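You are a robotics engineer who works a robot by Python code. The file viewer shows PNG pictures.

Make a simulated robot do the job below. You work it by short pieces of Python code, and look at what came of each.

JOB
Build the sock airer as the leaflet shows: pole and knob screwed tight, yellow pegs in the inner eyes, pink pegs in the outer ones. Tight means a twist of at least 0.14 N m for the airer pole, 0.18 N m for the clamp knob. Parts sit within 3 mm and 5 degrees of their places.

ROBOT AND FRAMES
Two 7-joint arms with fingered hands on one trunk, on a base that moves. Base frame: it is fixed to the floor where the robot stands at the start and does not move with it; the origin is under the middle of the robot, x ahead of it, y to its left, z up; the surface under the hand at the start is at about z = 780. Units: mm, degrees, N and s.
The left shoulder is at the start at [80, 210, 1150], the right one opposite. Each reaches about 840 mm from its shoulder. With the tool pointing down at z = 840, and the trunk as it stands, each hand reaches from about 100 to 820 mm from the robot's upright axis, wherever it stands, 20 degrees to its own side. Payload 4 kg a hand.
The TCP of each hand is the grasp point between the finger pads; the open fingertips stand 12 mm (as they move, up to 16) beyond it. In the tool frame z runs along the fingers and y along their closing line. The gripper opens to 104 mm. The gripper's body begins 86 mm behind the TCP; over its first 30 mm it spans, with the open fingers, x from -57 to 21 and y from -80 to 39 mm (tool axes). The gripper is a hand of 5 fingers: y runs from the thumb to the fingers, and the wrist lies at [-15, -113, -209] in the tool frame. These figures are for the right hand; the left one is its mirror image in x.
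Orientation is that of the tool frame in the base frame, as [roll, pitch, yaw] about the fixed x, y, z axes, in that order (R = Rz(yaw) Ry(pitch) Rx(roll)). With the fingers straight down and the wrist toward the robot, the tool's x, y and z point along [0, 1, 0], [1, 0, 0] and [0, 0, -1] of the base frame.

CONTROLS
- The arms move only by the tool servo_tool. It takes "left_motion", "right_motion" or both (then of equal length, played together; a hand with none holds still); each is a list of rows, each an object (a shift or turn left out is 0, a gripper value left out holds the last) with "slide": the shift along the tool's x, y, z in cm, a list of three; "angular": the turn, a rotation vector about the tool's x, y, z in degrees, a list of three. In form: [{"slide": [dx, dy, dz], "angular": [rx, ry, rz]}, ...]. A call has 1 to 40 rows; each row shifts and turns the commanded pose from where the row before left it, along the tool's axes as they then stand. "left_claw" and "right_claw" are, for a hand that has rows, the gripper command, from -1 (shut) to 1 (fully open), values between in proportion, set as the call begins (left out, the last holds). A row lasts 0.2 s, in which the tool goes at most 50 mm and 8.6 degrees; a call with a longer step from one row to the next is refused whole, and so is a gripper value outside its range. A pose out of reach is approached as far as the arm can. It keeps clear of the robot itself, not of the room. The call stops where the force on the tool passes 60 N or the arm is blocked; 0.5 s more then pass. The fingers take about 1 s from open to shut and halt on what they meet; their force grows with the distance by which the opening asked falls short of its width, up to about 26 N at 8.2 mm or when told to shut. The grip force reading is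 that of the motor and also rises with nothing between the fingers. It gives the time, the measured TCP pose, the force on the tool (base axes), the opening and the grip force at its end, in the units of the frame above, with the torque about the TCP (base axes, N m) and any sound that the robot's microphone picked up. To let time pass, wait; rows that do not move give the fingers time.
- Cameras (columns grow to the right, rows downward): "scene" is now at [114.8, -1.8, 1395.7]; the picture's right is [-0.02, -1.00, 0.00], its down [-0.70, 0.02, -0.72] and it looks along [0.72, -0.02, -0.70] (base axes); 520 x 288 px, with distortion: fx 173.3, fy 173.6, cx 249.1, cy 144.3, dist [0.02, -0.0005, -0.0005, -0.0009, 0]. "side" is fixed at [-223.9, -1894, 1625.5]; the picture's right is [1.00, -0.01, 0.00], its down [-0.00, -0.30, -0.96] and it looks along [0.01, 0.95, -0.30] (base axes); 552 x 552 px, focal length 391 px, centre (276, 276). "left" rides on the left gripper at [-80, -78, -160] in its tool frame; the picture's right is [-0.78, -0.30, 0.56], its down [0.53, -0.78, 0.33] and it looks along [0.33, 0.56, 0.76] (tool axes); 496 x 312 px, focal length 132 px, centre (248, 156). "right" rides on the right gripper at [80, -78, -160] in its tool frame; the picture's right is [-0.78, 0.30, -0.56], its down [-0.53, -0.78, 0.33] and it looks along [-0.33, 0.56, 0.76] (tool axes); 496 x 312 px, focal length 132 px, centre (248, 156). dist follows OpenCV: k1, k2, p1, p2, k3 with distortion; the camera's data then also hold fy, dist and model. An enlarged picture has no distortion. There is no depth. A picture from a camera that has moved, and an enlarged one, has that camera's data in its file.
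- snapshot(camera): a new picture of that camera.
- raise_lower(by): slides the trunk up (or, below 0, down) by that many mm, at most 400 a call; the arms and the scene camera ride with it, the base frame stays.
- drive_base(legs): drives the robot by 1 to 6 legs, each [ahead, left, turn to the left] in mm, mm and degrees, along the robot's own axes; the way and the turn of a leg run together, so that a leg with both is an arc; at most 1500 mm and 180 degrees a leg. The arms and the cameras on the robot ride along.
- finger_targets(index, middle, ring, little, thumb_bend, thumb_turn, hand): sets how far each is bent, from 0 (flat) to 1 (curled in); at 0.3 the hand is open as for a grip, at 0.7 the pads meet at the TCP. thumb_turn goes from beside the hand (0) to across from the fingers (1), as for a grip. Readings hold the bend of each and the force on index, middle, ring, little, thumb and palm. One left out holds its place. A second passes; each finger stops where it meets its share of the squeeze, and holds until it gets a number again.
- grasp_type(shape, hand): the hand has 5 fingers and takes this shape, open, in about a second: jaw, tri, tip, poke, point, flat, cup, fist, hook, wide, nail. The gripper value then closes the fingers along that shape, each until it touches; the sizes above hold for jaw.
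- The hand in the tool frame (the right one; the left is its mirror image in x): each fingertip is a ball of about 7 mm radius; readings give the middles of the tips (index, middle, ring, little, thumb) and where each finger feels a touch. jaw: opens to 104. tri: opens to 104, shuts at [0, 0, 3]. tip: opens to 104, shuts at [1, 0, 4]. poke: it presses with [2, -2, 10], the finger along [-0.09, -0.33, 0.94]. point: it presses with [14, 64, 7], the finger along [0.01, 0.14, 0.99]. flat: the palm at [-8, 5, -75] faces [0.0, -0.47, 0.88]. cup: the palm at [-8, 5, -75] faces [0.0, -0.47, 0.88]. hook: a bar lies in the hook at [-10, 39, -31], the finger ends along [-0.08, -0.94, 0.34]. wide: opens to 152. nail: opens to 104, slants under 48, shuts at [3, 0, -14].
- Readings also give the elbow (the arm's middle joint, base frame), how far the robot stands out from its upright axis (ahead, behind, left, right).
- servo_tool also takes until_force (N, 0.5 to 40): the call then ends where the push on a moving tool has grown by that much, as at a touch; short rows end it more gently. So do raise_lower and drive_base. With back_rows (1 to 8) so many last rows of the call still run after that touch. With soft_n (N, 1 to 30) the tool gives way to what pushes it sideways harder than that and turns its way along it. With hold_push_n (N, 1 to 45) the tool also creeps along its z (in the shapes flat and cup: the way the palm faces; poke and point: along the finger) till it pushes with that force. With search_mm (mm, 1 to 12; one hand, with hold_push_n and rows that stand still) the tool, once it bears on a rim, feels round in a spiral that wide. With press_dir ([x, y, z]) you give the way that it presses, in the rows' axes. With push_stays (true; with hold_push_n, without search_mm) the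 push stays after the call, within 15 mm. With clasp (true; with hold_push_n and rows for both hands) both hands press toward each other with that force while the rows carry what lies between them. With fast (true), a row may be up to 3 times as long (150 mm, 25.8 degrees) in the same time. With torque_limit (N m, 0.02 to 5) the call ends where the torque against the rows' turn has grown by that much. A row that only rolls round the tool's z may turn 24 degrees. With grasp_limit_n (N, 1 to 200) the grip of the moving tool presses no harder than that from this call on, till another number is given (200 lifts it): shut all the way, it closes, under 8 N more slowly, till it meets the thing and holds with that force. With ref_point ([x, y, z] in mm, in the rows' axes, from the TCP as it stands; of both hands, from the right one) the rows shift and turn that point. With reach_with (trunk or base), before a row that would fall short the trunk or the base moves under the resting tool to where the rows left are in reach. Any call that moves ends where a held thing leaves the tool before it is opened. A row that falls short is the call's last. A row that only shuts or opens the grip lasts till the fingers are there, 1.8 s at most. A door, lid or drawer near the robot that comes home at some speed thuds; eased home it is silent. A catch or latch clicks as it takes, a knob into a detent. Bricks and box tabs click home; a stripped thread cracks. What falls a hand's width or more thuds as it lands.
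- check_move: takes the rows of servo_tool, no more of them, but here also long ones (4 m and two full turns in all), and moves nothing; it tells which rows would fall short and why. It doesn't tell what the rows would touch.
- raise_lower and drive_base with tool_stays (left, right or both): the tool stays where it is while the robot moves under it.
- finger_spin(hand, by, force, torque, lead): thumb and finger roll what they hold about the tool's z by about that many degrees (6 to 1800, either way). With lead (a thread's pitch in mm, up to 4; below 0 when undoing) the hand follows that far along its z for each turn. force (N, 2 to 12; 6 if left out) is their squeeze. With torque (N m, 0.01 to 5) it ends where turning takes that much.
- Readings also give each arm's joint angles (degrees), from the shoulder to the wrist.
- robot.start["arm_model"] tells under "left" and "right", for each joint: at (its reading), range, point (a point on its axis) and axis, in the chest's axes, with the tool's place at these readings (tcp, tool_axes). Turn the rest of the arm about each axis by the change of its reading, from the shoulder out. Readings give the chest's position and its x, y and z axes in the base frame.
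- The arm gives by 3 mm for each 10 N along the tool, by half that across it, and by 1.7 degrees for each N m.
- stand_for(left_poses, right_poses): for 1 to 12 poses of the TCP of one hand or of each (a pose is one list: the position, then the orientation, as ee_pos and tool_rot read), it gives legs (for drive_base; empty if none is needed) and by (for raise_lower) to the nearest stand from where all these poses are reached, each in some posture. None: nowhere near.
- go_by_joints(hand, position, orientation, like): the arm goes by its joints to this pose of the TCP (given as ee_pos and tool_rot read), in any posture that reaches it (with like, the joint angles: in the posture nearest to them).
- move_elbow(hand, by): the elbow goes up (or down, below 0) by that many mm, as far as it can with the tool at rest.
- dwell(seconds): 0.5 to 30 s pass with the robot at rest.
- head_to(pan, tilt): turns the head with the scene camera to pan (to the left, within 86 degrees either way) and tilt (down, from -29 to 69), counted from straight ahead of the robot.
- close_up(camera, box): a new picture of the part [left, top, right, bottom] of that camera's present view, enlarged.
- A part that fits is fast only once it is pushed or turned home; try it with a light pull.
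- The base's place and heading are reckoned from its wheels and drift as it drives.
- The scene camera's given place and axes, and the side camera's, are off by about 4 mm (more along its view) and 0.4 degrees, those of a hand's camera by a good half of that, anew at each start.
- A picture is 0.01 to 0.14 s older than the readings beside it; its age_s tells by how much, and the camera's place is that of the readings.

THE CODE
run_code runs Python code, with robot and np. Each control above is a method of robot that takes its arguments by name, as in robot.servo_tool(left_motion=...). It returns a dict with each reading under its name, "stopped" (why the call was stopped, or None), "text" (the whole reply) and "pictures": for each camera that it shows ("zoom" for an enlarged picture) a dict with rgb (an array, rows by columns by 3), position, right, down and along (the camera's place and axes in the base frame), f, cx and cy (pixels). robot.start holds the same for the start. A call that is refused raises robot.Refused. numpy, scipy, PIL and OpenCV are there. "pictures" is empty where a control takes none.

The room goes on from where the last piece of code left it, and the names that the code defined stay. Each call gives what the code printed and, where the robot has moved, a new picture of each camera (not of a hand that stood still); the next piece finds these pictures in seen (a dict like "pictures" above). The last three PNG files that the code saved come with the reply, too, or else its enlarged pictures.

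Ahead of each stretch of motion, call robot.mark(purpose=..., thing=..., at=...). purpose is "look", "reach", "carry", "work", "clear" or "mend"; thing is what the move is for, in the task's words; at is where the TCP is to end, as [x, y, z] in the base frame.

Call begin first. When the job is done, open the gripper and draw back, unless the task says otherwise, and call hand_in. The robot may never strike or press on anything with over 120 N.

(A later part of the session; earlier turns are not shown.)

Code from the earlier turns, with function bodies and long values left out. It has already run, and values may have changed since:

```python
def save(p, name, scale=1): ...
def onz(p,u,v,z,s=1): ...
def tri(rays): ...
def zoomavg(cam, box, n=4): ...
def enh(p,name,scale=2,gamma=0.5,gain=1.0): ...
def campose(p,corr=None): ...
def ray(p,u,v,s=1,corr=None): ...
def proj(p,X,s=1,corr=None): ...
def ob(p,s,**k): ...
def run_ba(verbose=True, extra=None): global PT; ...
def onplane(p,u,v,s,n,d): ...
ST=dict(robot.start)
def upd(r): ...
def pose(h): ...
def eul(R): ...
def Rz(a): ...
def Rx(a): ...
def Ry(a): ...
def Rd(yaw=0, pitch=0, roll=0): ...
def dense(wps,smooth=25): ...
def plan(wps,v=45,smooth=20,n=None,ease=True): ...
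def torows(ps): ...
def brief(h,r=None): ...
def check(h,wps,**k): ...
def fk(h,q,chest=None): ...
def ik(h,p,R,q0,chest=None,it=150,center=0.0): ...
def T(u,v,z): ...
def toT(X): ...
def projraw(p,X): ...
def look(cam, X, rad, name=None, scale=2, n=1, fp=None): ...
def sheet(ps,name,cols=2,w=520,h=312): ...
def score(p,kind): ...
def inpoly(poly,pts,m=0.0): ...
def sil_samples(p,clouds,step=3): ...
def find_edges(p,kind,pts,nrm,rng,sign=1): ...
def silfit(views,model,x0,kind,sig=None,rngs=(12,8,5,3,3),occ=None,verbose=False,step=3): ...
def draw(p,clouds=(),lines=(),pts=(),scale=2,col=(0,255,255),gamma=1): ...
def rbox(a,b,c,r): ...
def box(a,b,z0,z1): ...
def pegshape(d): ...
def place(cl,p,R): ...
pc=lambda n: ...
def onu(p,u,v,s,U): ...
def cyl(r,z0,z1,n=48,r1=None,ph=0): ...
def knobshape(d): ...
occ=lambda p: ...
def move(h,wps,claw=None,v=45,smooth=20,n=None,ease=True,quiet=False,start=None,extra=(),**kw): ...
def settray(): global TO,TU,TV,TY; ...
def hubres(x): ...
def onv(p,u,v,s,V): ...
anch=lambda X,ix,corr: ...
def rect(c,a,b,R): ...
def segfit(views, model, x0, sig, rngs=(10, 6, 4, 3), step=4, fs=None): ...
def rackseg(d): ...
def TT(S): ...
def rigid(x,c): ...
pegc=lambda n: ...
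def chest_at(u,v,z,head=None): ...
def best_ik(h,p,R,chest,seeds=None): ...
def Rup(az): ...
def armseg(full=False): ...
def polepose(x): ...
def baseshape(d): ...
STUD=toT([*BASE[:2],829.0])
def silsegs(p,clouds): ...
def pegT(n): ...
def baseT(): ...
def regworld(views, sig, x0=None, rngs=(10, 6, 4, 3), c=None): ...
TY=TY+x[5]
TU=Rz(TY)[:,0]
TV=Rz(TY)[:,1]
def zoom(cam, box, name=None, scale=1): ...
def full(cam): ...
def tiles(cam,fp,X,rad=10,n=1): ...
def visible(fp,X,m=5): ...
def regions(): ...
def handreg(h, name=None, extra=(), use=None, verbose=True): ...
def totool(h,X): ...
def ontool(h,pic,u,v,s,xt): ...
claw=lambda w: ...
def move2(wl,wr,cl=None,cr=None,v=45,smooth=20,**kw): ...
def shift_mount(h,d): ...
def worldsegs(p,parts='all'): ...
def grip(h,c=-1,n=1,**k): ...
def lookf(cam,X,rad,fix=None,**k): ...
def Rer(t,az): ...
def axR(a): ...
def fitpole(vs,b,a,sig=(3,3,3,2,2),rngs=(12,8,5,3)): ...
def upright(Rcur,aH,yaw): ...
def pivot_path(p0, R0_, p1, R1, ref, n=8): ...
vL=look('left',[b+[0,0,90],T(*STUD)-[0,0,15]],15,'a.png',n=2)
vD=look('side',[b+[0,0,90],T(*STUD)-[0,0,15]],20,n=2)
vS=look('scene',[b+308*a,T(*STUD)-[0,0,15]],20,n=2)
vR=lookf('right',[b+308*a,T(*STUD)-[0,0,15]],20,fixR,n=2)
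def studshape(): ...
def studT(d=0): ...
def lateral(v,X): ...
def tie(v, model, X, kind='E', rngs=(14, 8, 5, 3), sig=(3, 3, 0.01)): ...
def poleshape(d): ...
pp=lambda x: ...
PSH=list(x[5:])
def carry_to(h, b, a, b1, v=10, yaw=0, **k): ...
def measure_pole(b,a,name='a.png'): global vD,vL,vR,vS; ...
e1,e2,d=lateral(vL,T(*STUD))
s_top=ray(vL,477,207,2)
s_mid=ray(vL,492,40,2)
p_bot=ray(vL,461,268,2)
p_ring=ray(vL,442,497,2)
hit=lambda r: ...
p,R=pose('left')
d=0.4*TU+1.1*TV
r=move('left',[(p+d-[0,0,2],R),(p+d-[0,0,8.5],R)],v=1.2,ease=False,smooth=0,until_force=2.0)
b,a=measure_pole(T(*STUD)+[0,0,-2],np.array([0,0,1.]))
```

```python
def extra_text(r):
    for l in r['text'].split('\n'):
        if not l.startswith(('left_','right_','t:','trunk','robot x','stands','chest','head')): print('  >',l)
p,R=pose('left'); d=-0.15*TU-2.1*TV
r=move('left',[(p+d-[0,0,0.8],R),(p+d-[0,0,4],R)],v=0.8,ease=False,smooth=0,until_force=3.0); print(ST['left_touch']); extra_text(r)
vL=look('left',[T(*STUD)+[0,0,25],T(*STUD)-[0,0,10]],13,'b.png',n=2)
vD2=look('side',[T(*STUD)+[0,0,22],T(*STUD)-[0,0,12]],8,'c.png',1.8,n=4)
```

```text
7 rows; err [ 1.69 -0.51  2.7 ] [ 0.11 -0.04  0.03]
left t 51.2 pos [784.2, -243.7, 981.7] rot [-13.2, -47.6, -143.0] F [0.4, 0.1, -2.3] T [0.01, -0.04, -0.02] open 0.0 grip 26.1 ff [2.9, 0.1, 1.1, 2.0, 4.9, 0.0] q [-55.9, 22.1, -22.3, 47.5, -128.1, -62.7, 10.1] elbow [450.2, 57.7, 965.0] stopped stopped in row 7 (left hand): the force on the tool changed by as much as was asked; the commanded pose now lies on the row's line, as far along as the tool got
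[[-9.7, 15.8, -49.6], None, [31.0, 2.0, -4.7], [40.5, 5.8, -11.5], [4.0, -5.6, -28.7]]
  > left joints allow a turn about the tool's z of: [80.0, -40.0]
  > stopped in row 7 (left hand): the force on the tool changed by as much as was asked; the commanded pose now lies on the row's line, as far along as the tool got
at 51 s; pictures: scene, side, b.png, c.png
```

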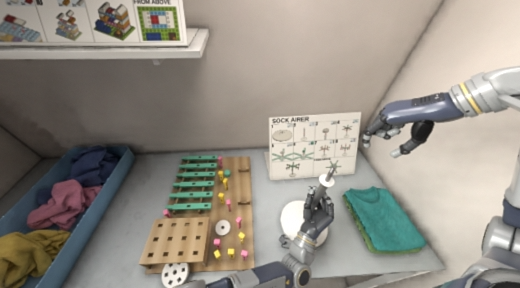

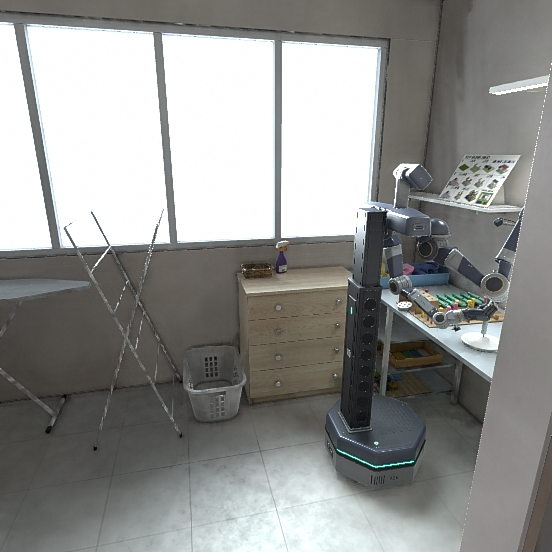

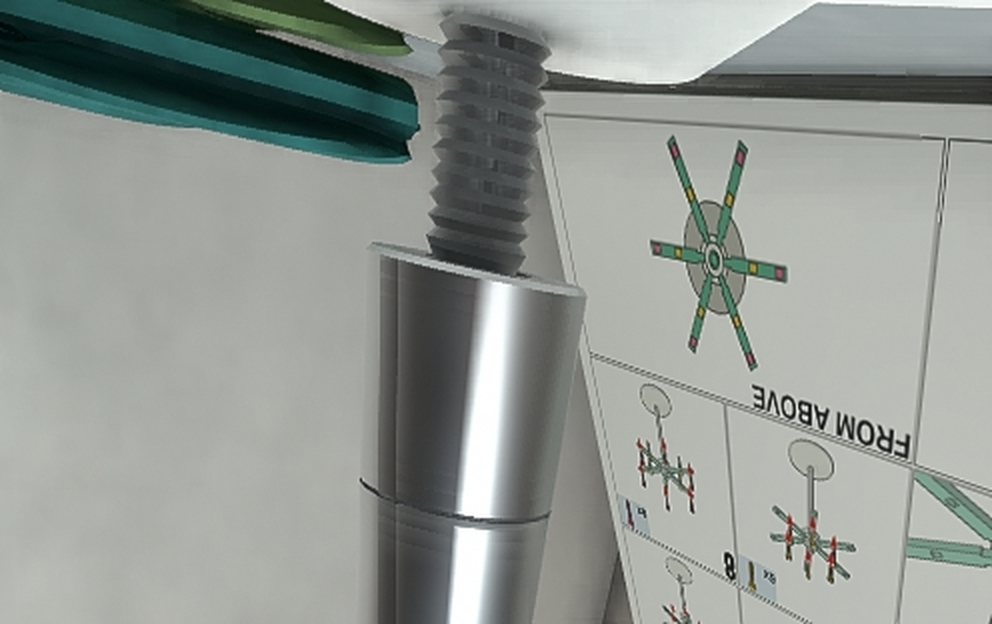

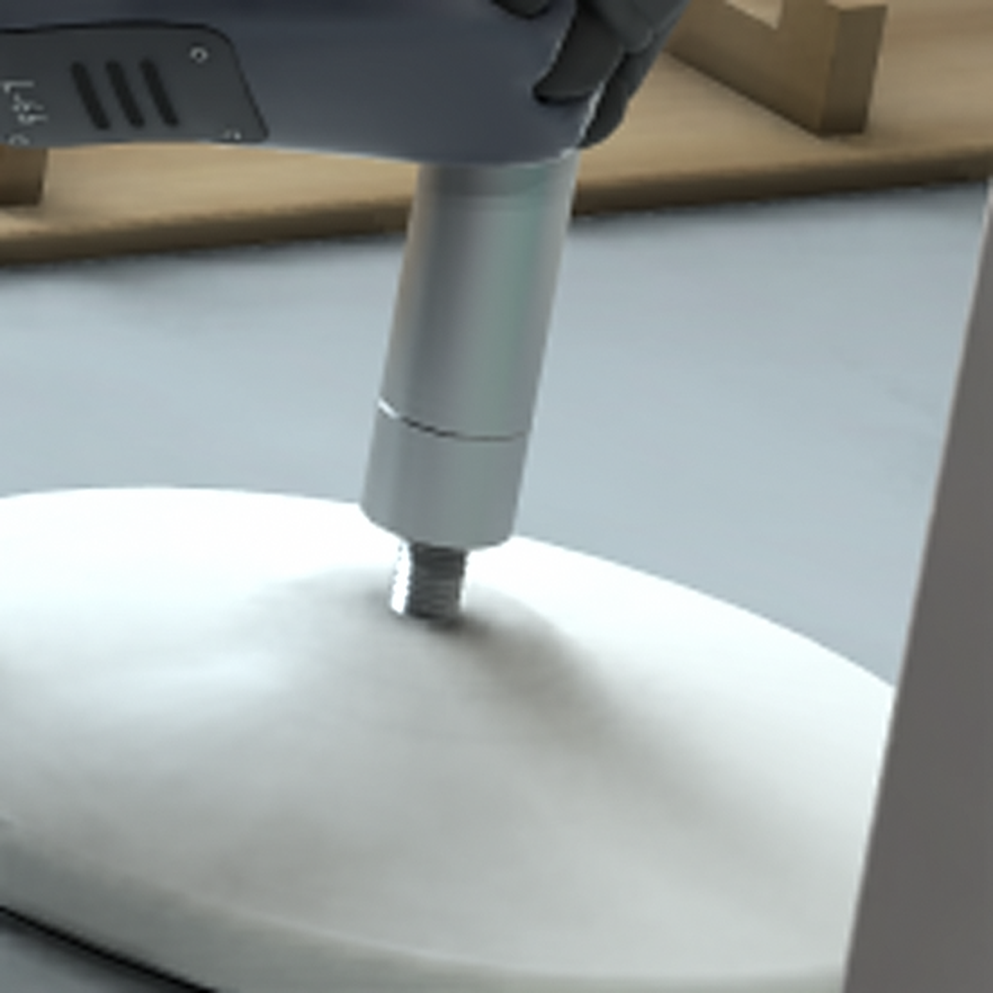

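```python
b,a=measure_pole(T(*STUD)+[0,0,-0.5],np.array([0,0,1.]))
top=b+308.7*a; print(toT(top))
ptR,RtR,fixR=handreg('right')
Rsp=Rd(TY+55)
robot.mark(purpose='reach',thing='top of the airer pole',at=(top-[0,0,13]).tolist())
r=move('right',[(top+[0,0,58],Rsp),(top+[0,0,16],Rsp)],start=(ptR,RtR),v=30,smooth=15,claw=claw(30))
ptR,RtR,fixR=handreg('right')
print(toT(ptR),ST['right_fingertips'])
tips=[ptR+RtR@t for t in ST['right_fingertips']]
v1=lookf('right',[top,ptR],30,fixR,n=2); v2=look('scene',[top,ptR],40,n=2); v3=look('side',[top,ptR],40,n=2)
pc_=place(poleshape(PSH),b,axR(a))
draw(v1,pc_,pts=tips).save('a.png'); draw(v2,pc_,pts=tips).save('b.png'); draw(v3,pc_,pts=tips,scale=1.5).save('c.png')
```

```text
tie side (array([-0.67, -1.52,  0.  ]), [71], 0.79)
bottom - stud [0.71 1.36 1.03] lean u,v deg [-0.36 -0.44] {'n': [211, 213, 246], 'med': 0.684697976393411, 'sd': array([0.17, 0.28, 0.19, 0.07, 0.04])}
[ 144.64 -202.88 1138.72]
right true-read [ 0.38  0.01 -1.64] [-0.03  0.1   0.27] in tool [-0.33  0.17  1.64] {'n': [588, 555, 1002, 559, 196], 'med': 0.24, 'sd': array([0.24, 0.22, 0.33, 0.03, 0.02, 0.02])}
6 rows; err [0.12 0.31 1.38] [ 0.22  0.01 -0.27]
right t 52.9 pos [755.1, -257.9, 1156.1] rot [179.8, -0.1, 154.6] F [0.2, 0.6, 0.3] T [0.01, -0.01, 0.0] open 28.8 grip 0.2 ff [0.0, 0.1, 0.0, 0.0, 0.1, 0.0] q [67.0, 74.7, -48.0, 112.1, 99.5, -97.9, -11.4] elbow [590.1, -539.7, 1155.9] stopped None
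right true-read [ 1.57 -0.04 -1.31] [0.02 0.11 0.09] in tool [-1.44  0.64  1.31] {'n': [615, 519, 963, 525, 189], 'med': 0.23, 'sd': array([0.21, 0.19, 0.25, 0.03, 0.02, 0.02])}
[ 146.36 -202.89 1154.79] [[-0.6, 22.1, 4.2], [-8.8, -3.7, -46.8], [-25.6, -6.8, -55.0], [-36.2, -7.6, -60.5], [-0.3, -23.3, 2.4]]
at 53 s; pictures: scene, right, side, a.png, b.png, c.png
```

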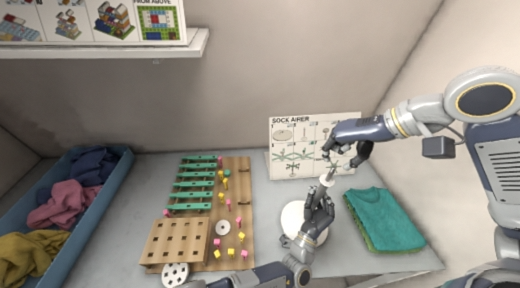

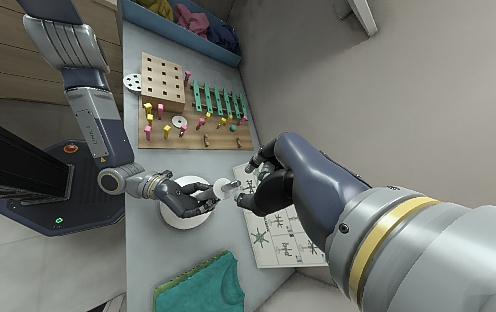

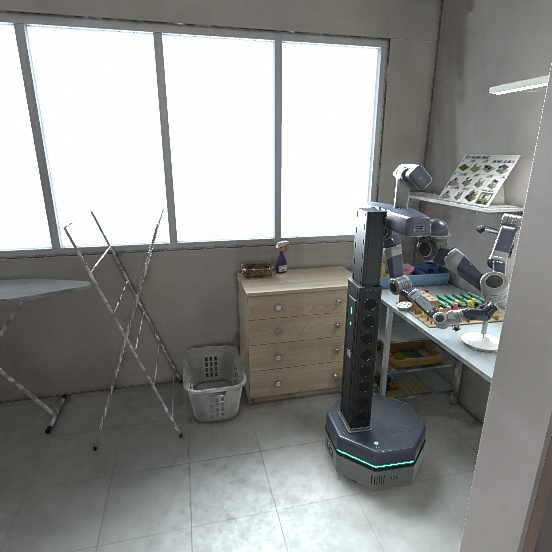

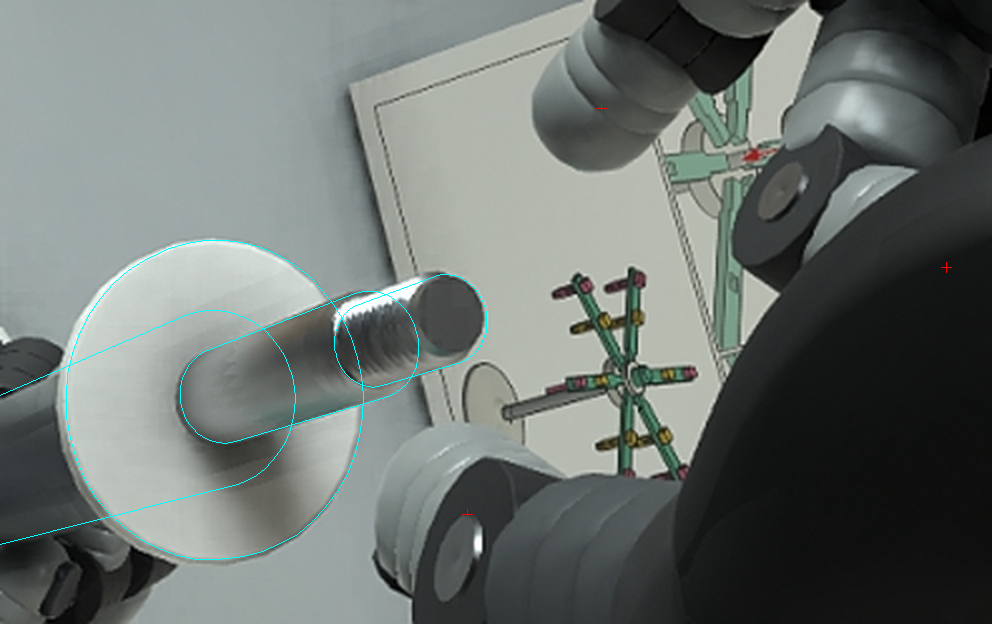

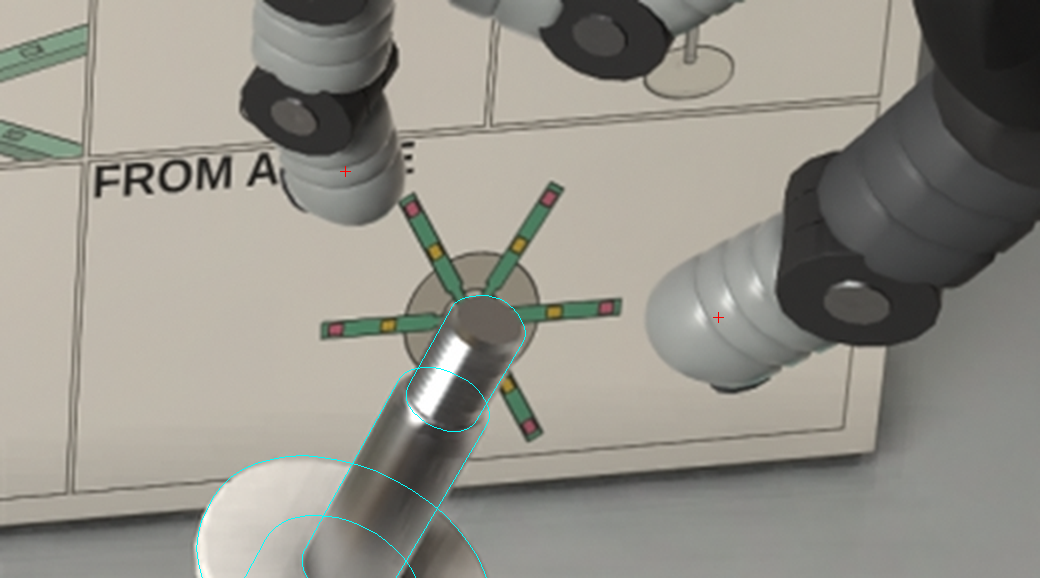

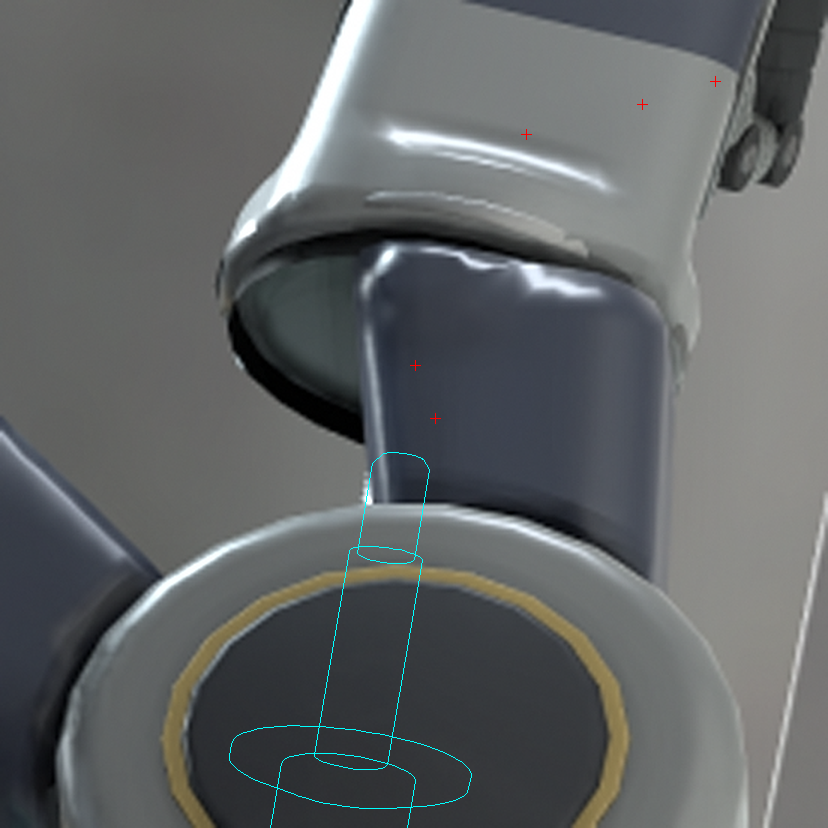

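```python
tgt=(T(145.2,-202.6,1126),Rsp)
r=move('right',[tgt],start=(ptR,RtR),v=12)
r=grip('right',-1,grasp_limit_n=14)
robot.mark(purpose='work',thing='airer pole: screw it onto the stud',at=tgt[0].tolist())
r=grip('left',claw(30))
print(ST['right_contact_force'],ST['right_opening'])
vL=look('left',[T(*STUD)+[0,0,25],T(*STUD)-[0,0,10]],13,'b.png',n=2)
v1=look('right',[top,ptR],35,'a.png',n=2)
v2=look('scene',[top,T(*STUD)+[0,0,100]],40,'c.png',n=2)
```

```text
3 rows; err [-1.98 -0.45  1.8 ] [-0.22 -0.01 -0.27]
right t 53.9 pos [753.5, -258.3, 1127.8] rot [-179.8, 0.1, 154.6] F [0.3, -0.7, 0.0] T [-0.02, 0.02, 0.0] open 28.8 grip 0.1 ff [0.0, 0.0, 0.0, 0.0, 0.1, 0.1] q [68.7, 69.6, -51.6, 114.7, 95.1, -96.9, -13.8] elbow [578.6, -540.3, 1132.3] stopped None
right t 55.8 pos [753.4, -258.2, 1128.1] rot [-179.9, 0.1, 154.7] F [-0.7, 1.2, 0.1] T [0.06, 0.0, -0.02] open 0.0 grip 13.6 ff [13.3, 0.0, 0.0, 0.0, 12.8, 0.0] q [68.7, 69.6, -51.5, 114.7, 95.2, -96.9, -13.7] elbow [578.6, -540.3, 1132.3] stopped None
[[0.9, 5.2, 5.4], [-8.3, -4.9, -53.2], [-24.8, -7.5, -60.6], [-35.5, -7.4, -66.7], [0.0, -12.1, 3.3]] [[2.2, 2.0, 6.1], None, None, None, [1.0, -8.1, 3.1]]
  > right joints allow a turn about the tool's z of: [90.0, -100.0]
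left t 57.3 pos [783.5, -244.3, 983.5] rot [-13.0, -47.5, -143.1] F [0.4, -0.3, 0.3] T [0.01, -0.01, 0.02] open 29.2 grip 0.1 ff [0.0, 0.1, 0.0, 0.1, 0.0, 0.1] q [-56.0, 22.1, -22.2, 47.8, -127.9, -62.5, 9.8] elbow [450.8, 58.9, 962.5] stopped None
[[-7.0, 22.9, 4.2], [10.8, 21.8, 4.7], [29.0, 21.6, -0.1], [42.7, 24.6, -12.1], [0.7, -22.5, 3.2]] None
  > left joints allow a turn about the tool's z of: [80.0, -40.0]
[0.3, 0.4, 0.3] 0.0
at 57 s; pictures: scene, right, left, side, b.png, a.png, c.png
```

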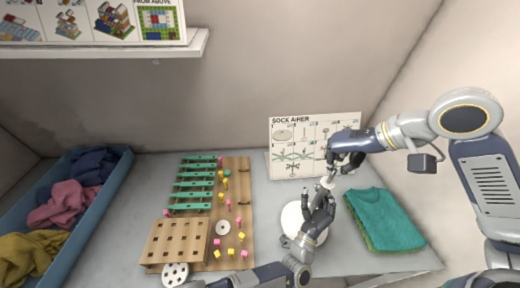

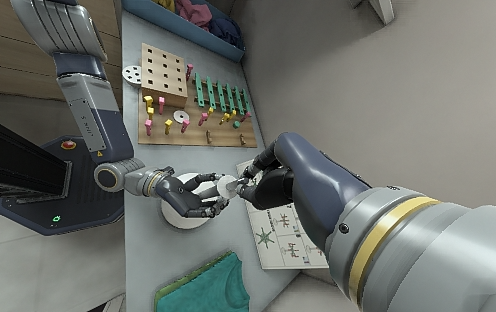

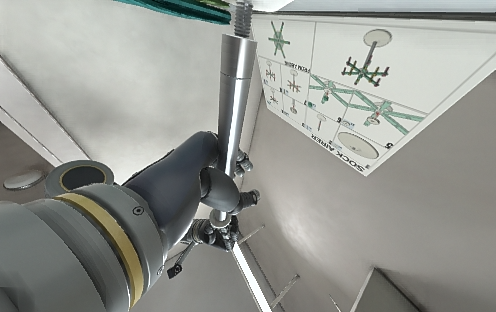

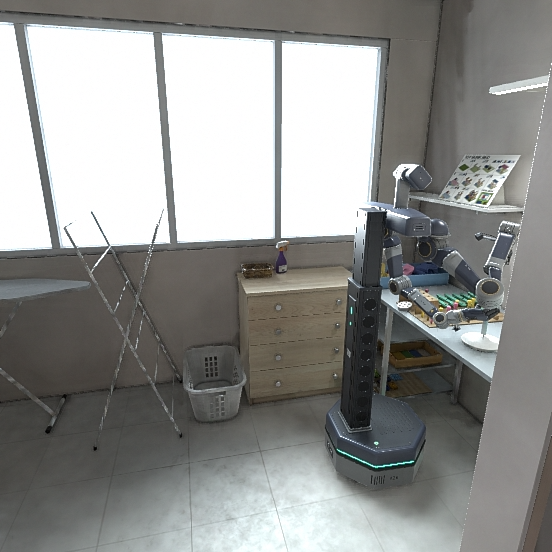

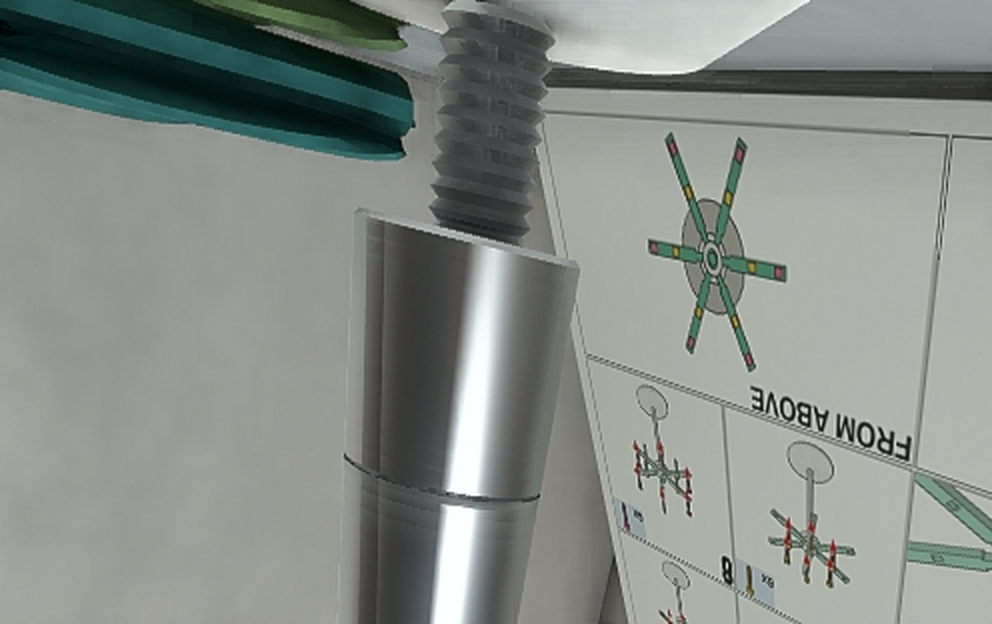

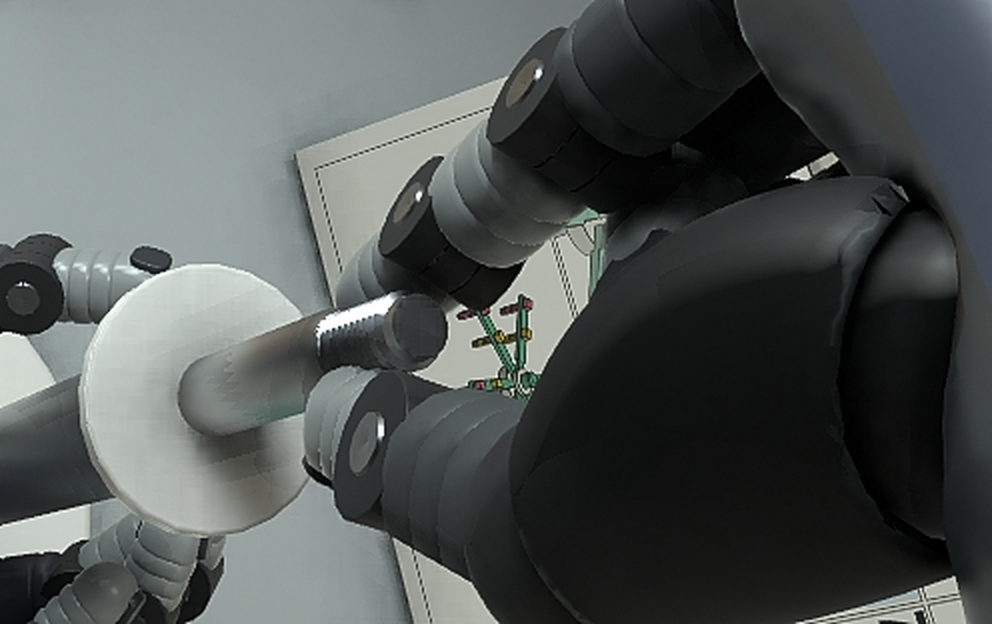

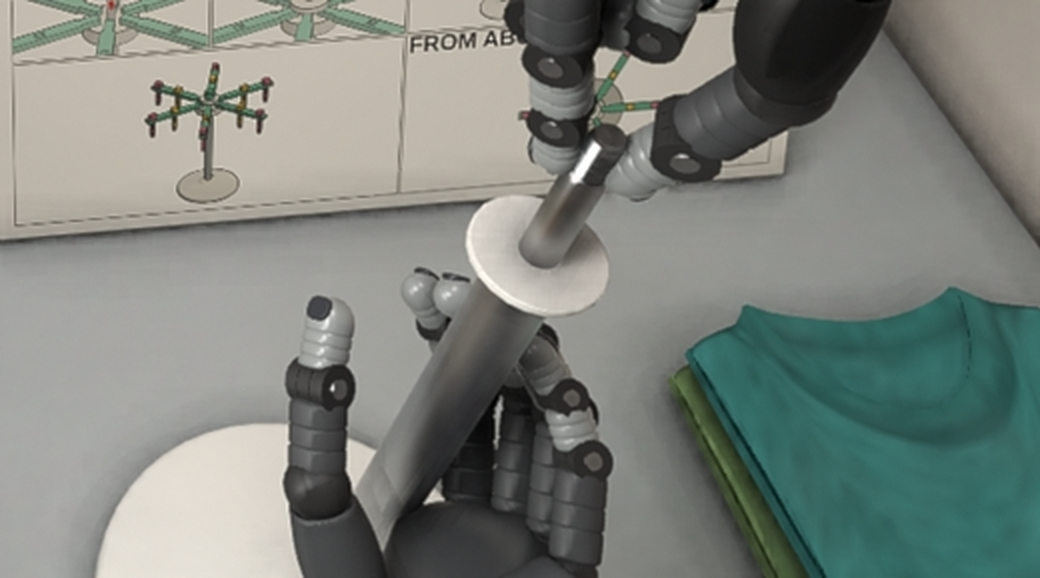

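```python
b,a=measure_pole(T(*STUD)+[0,0,-3],np.array([0,0,1.]))
ptR,RtR,fixR=handreg('right')
s=(ptR-b)@a; print('axis at the TCP, tool frame',RtR.T@(b+s*a-ptR),'top-stud',toT(b+308.7*a)-STUD)
print(robot.check_move(right_motion=[{'angular':[0,0,15]}]*8)['text'])
```

```text
tie side (array([-0.8 ,  0.26,  0.  ]), [60], 0.49)
bottom - stud [-0.37 -0.55 -1.38] lean u,v deg [-1.43 -0.29] {'n': [208, 201, 301], 'med': 0.6367188522328209, 'sd': array([0.09, 0.12, 0.11, 0.03, 0.03])}
right true-read [-1.38 -1.32 -0.6 ] [-0.04  0.24  0.09] in tool [ 0.68 -1.78  0.61] {'n': [600, 545, 1006, 539, 186], 'med': 0.2, 'sd': array([0.19, 0.18, 0.24, 0.03, 0.02, 0.02])}
axis at the TCP, tool frame [ 2.76 -2.18  0.1 ] top-stud [ -8.05  -2.13 307.22]
right hand would fall short: row 7, 8 (row 7: the arm would meet the robot's body; short by 0.0 mm and 7.0 degrees; another posture of the arm reaches the last pose; with reach_with the robot looks for a place from which the rows are in reach)
right fingertips at the last pose, as now bent (base frame): [[759.0, -261.0, 1122.0], [745.0, -262.0, 1186.0], [731.0, -269.0, 1193.0], [720.0, -274.0, 1197.0], [746.0, -248.0, 1124.0]]
at 57 s; pictures: scene, side, a.png
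```

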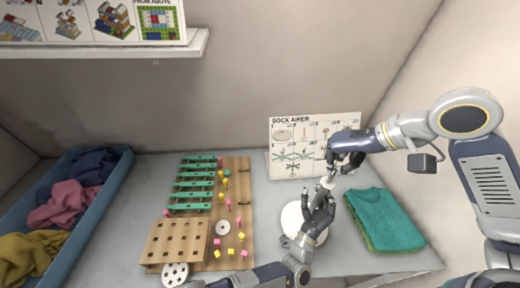

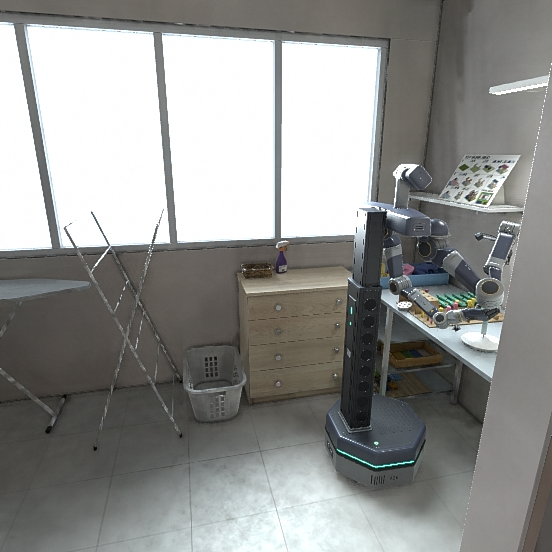

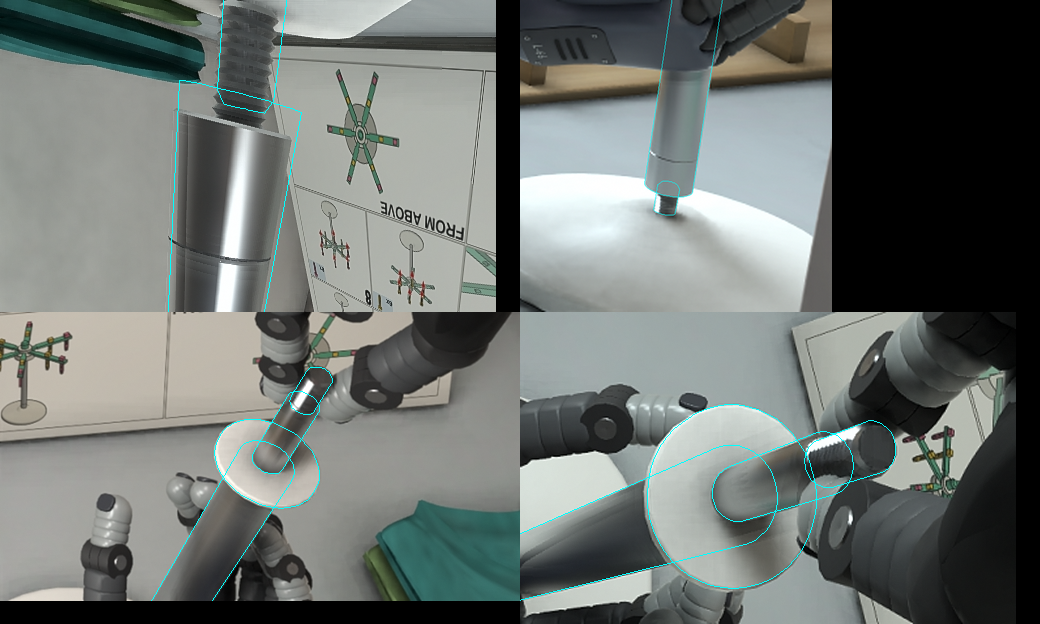

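```python
p,R=pose('right'); d=7.5*TU+2.0*TV
rows=torows(plan([(p,R),(p+d,R)],n=3,ease=False))+[{'angular':[0,0,a_]} for a_ in (5,10,12,12,12,12,12,8,4)]
r=upd(robot.servo_tool(right_motion=rows,ref_point=[2.8,-2.2,0],hold_push_n=3)); brief('right'); extra_text(r); print(ST.get('right_touch'),ST['right_fingertips'],ST['left_finger forces'])
b,a=measure_pole(T(*STUD)+[0,0,-3],np.array([0,0,1.]))
save(vL,'b.png',2)
ptR,RtR,fixR=handreg('right')
s=(ptR-b)@a; print('axis at the TCP, tool frame',RtR.T@(b+s*a-ptR),'top-stud',toT(b+308.7*a)-STUD)
```

```text
right t 60.1 pos [757.8, -260.1, 1118.8] rot [179.2, 0.1, 67.6] F [-1.6, -4.7, 2.1] T [0.0, -0.01, 0.07] open 0.4 grip 14.4 ff [12.3, 0.0, 0.1, 0.0, 15.8, 0.0] q [54.3, 89.3, -66.6, 129.9, 64.9, -116.4, 94.1] elbow [652.4, -521.0, 1237.1] stopped None
  > right joints allow a turn about the tool's z of: [10.0, -190.0]
[[4.5, -0.1, 4.9], None, None, None, [3.0, -8.5, 3.2]] [[3.2, 4.1, 3.7], [-8.9, -2.3, -58.7], [-25.4, -3.9, -66.0], [-37.0, -6.0, -70.2], [-0.6, -11.9, 2.5]] [0.1, 0.1, 0.0, 0.0, 0.1, 0.1]
tie side (array([ 1.88,  3.88, -0.  ]), [53], 0.81)
bottom - stud [-1.79  2.04 -7.42] lean u,v deg [0.48 0.03] {'n': [199, 198, 304], 'med': 0.7539424929933514, 'sd': array([0.11, 0.18, 0.18, 0.05, 0.03])}
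right true-read [ 0.07  1.12 -0.92] [0.04 0.09 0.18] in tool [ 1.06 -0.38  0.91] {'n': [333, 249, 162], 'med': 0.39, 'sd': array([0.62, 0.47, 0.38, 0.08, 0.1 , 0.03])}
axis at the TCP, tool frame [ 3.34 -2.99 -0.05] top-stud [  0.8    2.19 301.27]
at 60 s; pictures: scene, right, side, a.png, b.png
```

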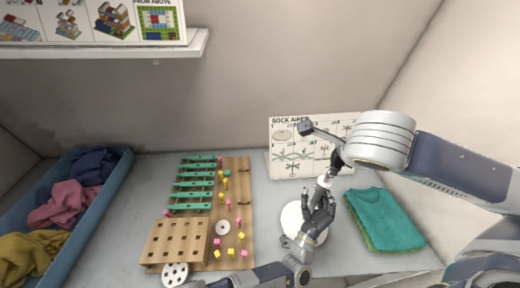

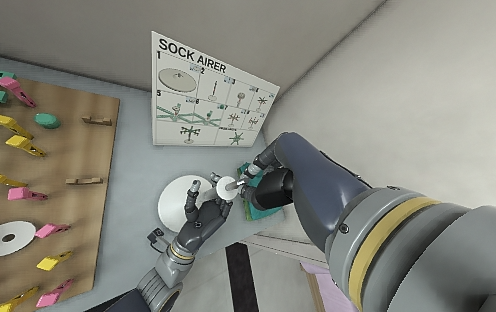

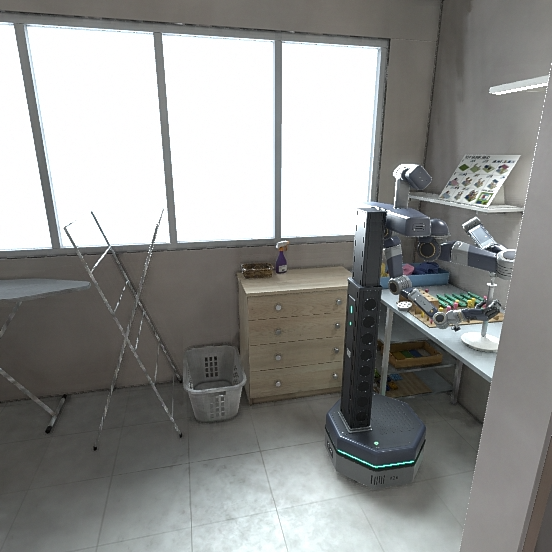

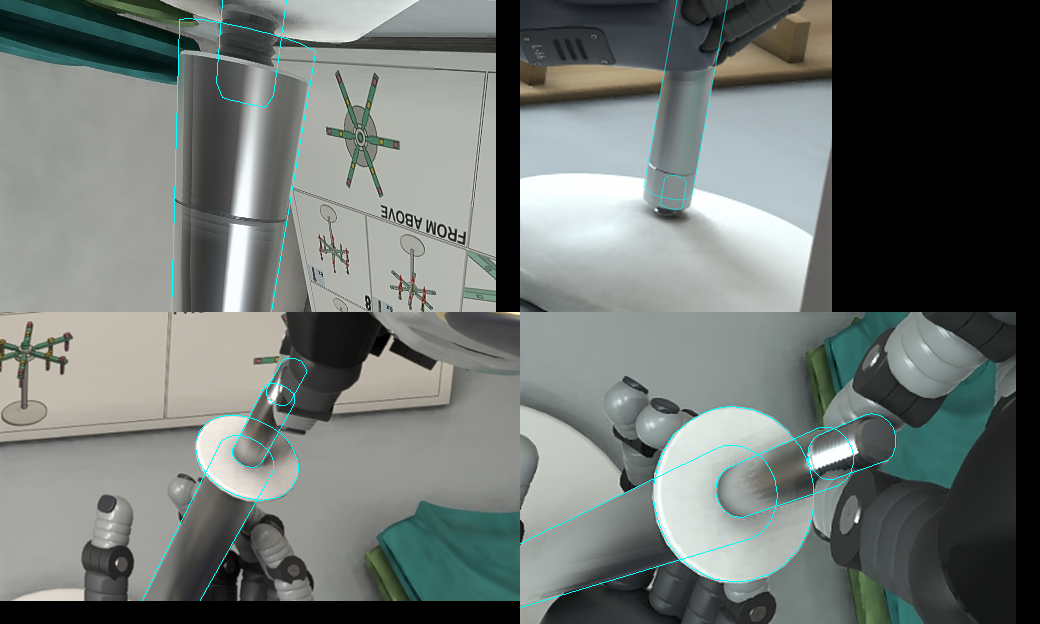

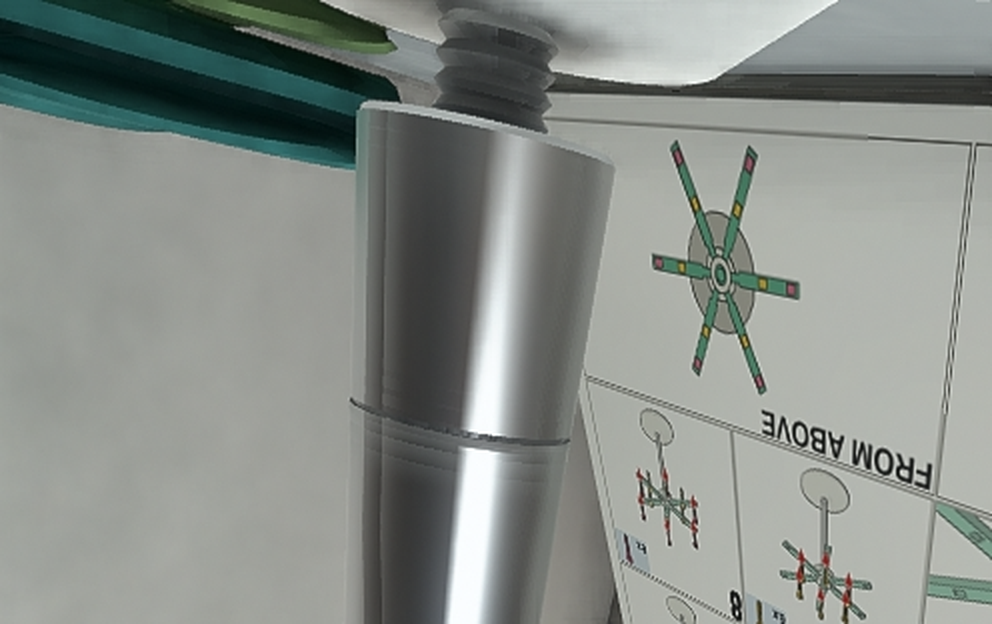

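```python
r=grip('right',claw(26))
b,a=measure_pole(T(*STUD)+[0,0,-9],np.array([0,0,1.]))
ptR,RtR,fixR=handreg('right'); print(toT(ptR))
top=b+308.7*a; print('top',toT(top))
tgt=(np.array([top[0],top[1],top[2]-11]),Rd(TY+40))
r=move('right',[tgt],start=(ptR,RtR),v=40)
ptR,RtR,fixR=handreg('right'); print(toT(ptR))
b,a=measure_pole(b,a)
s=(ptR-b)@a; print('axis at the TCP, tool frame',RtR.T@(b+s*a-ptR),'top-stud',toT(b+308.7*a)-STUD)
```

```text
right t 62.4 pos [757.7, -261.2, 1120.3] rot [179.1, -0.1, 67.3] F [-0.2, -0.4, 0.1] T [0.02, 0.0, 0.0] open 25.5 grip 0.1 ff [0.1, 0.1, 0.0, 0.0, 0.0, 0.0] q [54.7, 89.7, -66.5, 130.1, 65.2, -116.3, 94.4] elbow [650.6, -515.2, 1240.4] stopped None
[[-0.5, 19.5, 3.6], [-9.0, -4.2, -47.2], [-24.9, -7.5, -54.8], [-36.1, -7.4, -61.8], [-0.5, -20.7, 2.8]] None
  > right joints allow a turn about the tool's z of: [10.0, -190.0]
tie side (array([ 1.3 ,  3.38, -0.  ]), [63], 1.11)
bottom - stud [-1.44  1.58 -8.68] lean u,v deg [ 0.19 -0.21] {'n': [198, 206, 314], 'med': 0.7802308532818671, 'sd': array([0.1 , 0.17, 0.22, 0.05, 0.03])}
right true-read [0.81 1.56 0.46] [ 0.07 -0.12  0.14] in tool [ 1.76  0.15 -0.46] {'n': [331, 241, 164], 'med': 0.42, 'sd': array([0.69, 0.5 , 0.4 , 0.09, 0.12, 0.03])}
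[ 147.88 -204.88 1120.76]
top [ 145.47 -201.46 1129.01]
13 rows; err [ 0.35 -0.03 -3.61] [-0.2   0.69  0.43]
right t 65.2 pos [755.9, -256.7, 1114.4] rot [-179.4, -0.4, 140.3] F [0.8, 0.2, 0.8] T [0.01, 0.05, 0.03] open 25.5 grip 0.1 ff [0.0, 0.0, 0.1, 0.0, 0.0, 0.1] q [76.7, 78.3, -62.6, 120.2, 93.1, -83.0, 0.9] elbow [546.2, -569.8, 1177.7] stopped None
right true-read [ 0.57 -0.59 -1.42] [0.01 0.12 0.07] in tool [-0.82 -0.08  1.42] {'n': [616, 427, 1009, 450, 170], 'med': 0.2, 'sd': array([0.19, 0.16, 0.25, 0.03, 0.02, 0.02])}
[ 146.27 -202.22 1112.98]
tie side (array([-2.61,  3.26, -0.  ]), [62], 1.05)
bottom - stud [  2.06  -0.82 -10.2 ] lean u,v deg [-0.35  0.11] {'n': [213, 209, 313], 'med': 0.8452257608116476, 'sd': array([0.1 , 0.13, 0.18, 0.03, 0.03])}
axis at the TCP, tool frame [ 0.12 -0.03  0.  ] top-stud [  0.18  -0.23 298.5 ]
at 65 s; pictures: scene, right, side, a.png
```

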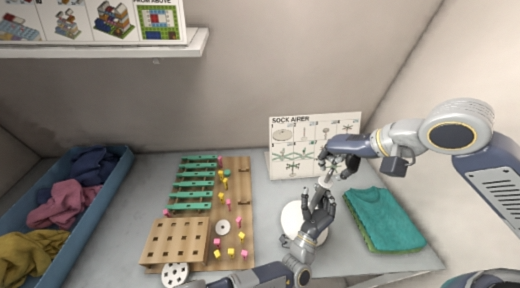

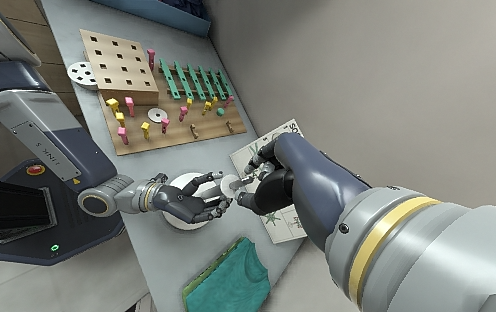

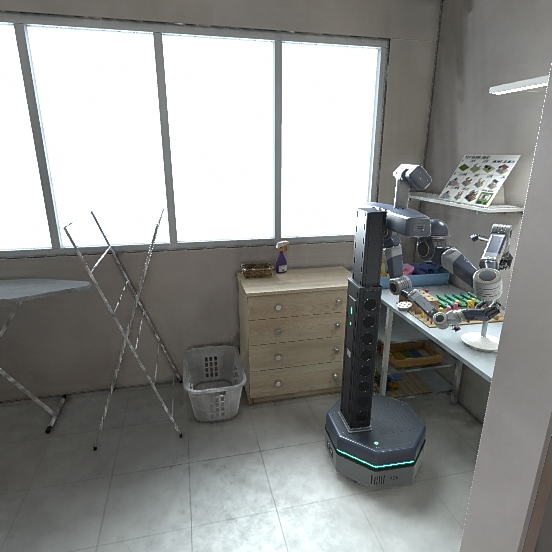

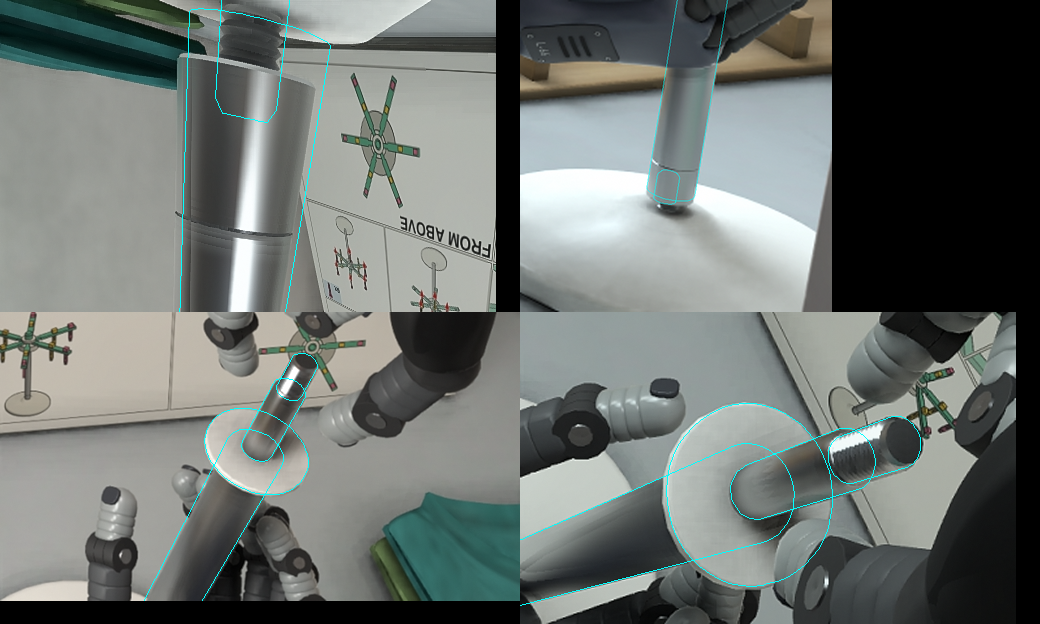

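```python
robot.mark(purpose='work',thing='airer pole: screw it down',at=(ptR-[0,0,4.5]).tolist())
r=upd(robot.finger_spin(hand='right',by=1440,lead=1.5,force=8,torque=0.2)); brief('right'); extra_text(r)
vL=look('left',[T(*STUD)+[0,0,15],T(*STUD)-[0,0,12]],13,'a.png',n=2)
vD2=look('side',[T(*STUD)+[0,0,22],T(*STUD)-[0,0,12]],8,'b.png',1.5,n=4)
v2=look('scene',[top,top-[0,0,60]],40,'c.png',n=2)
```

```text
right t 127.0 pos [756.2, -256.5, 1110.3] rot [-179.6, -0.5, 140.2] F [0.4, 0.5, 1.2] T [0.0, 0.03, -0.02] open 17.1 grip 0.1 ff [0.0, 0.0, 0.0, 0.1, 0.1, 0.0] q [77.3, 78.1, -63.8, 120.6, 92.6, -82.0, 0.8] elbow [543.6, -569.7, 1178.2] stopped None
  > fingers rolled: 1072.0
  > strokes: 30
at 127 s; pictures: scene, right, side, a.png, b.png, c.png
```

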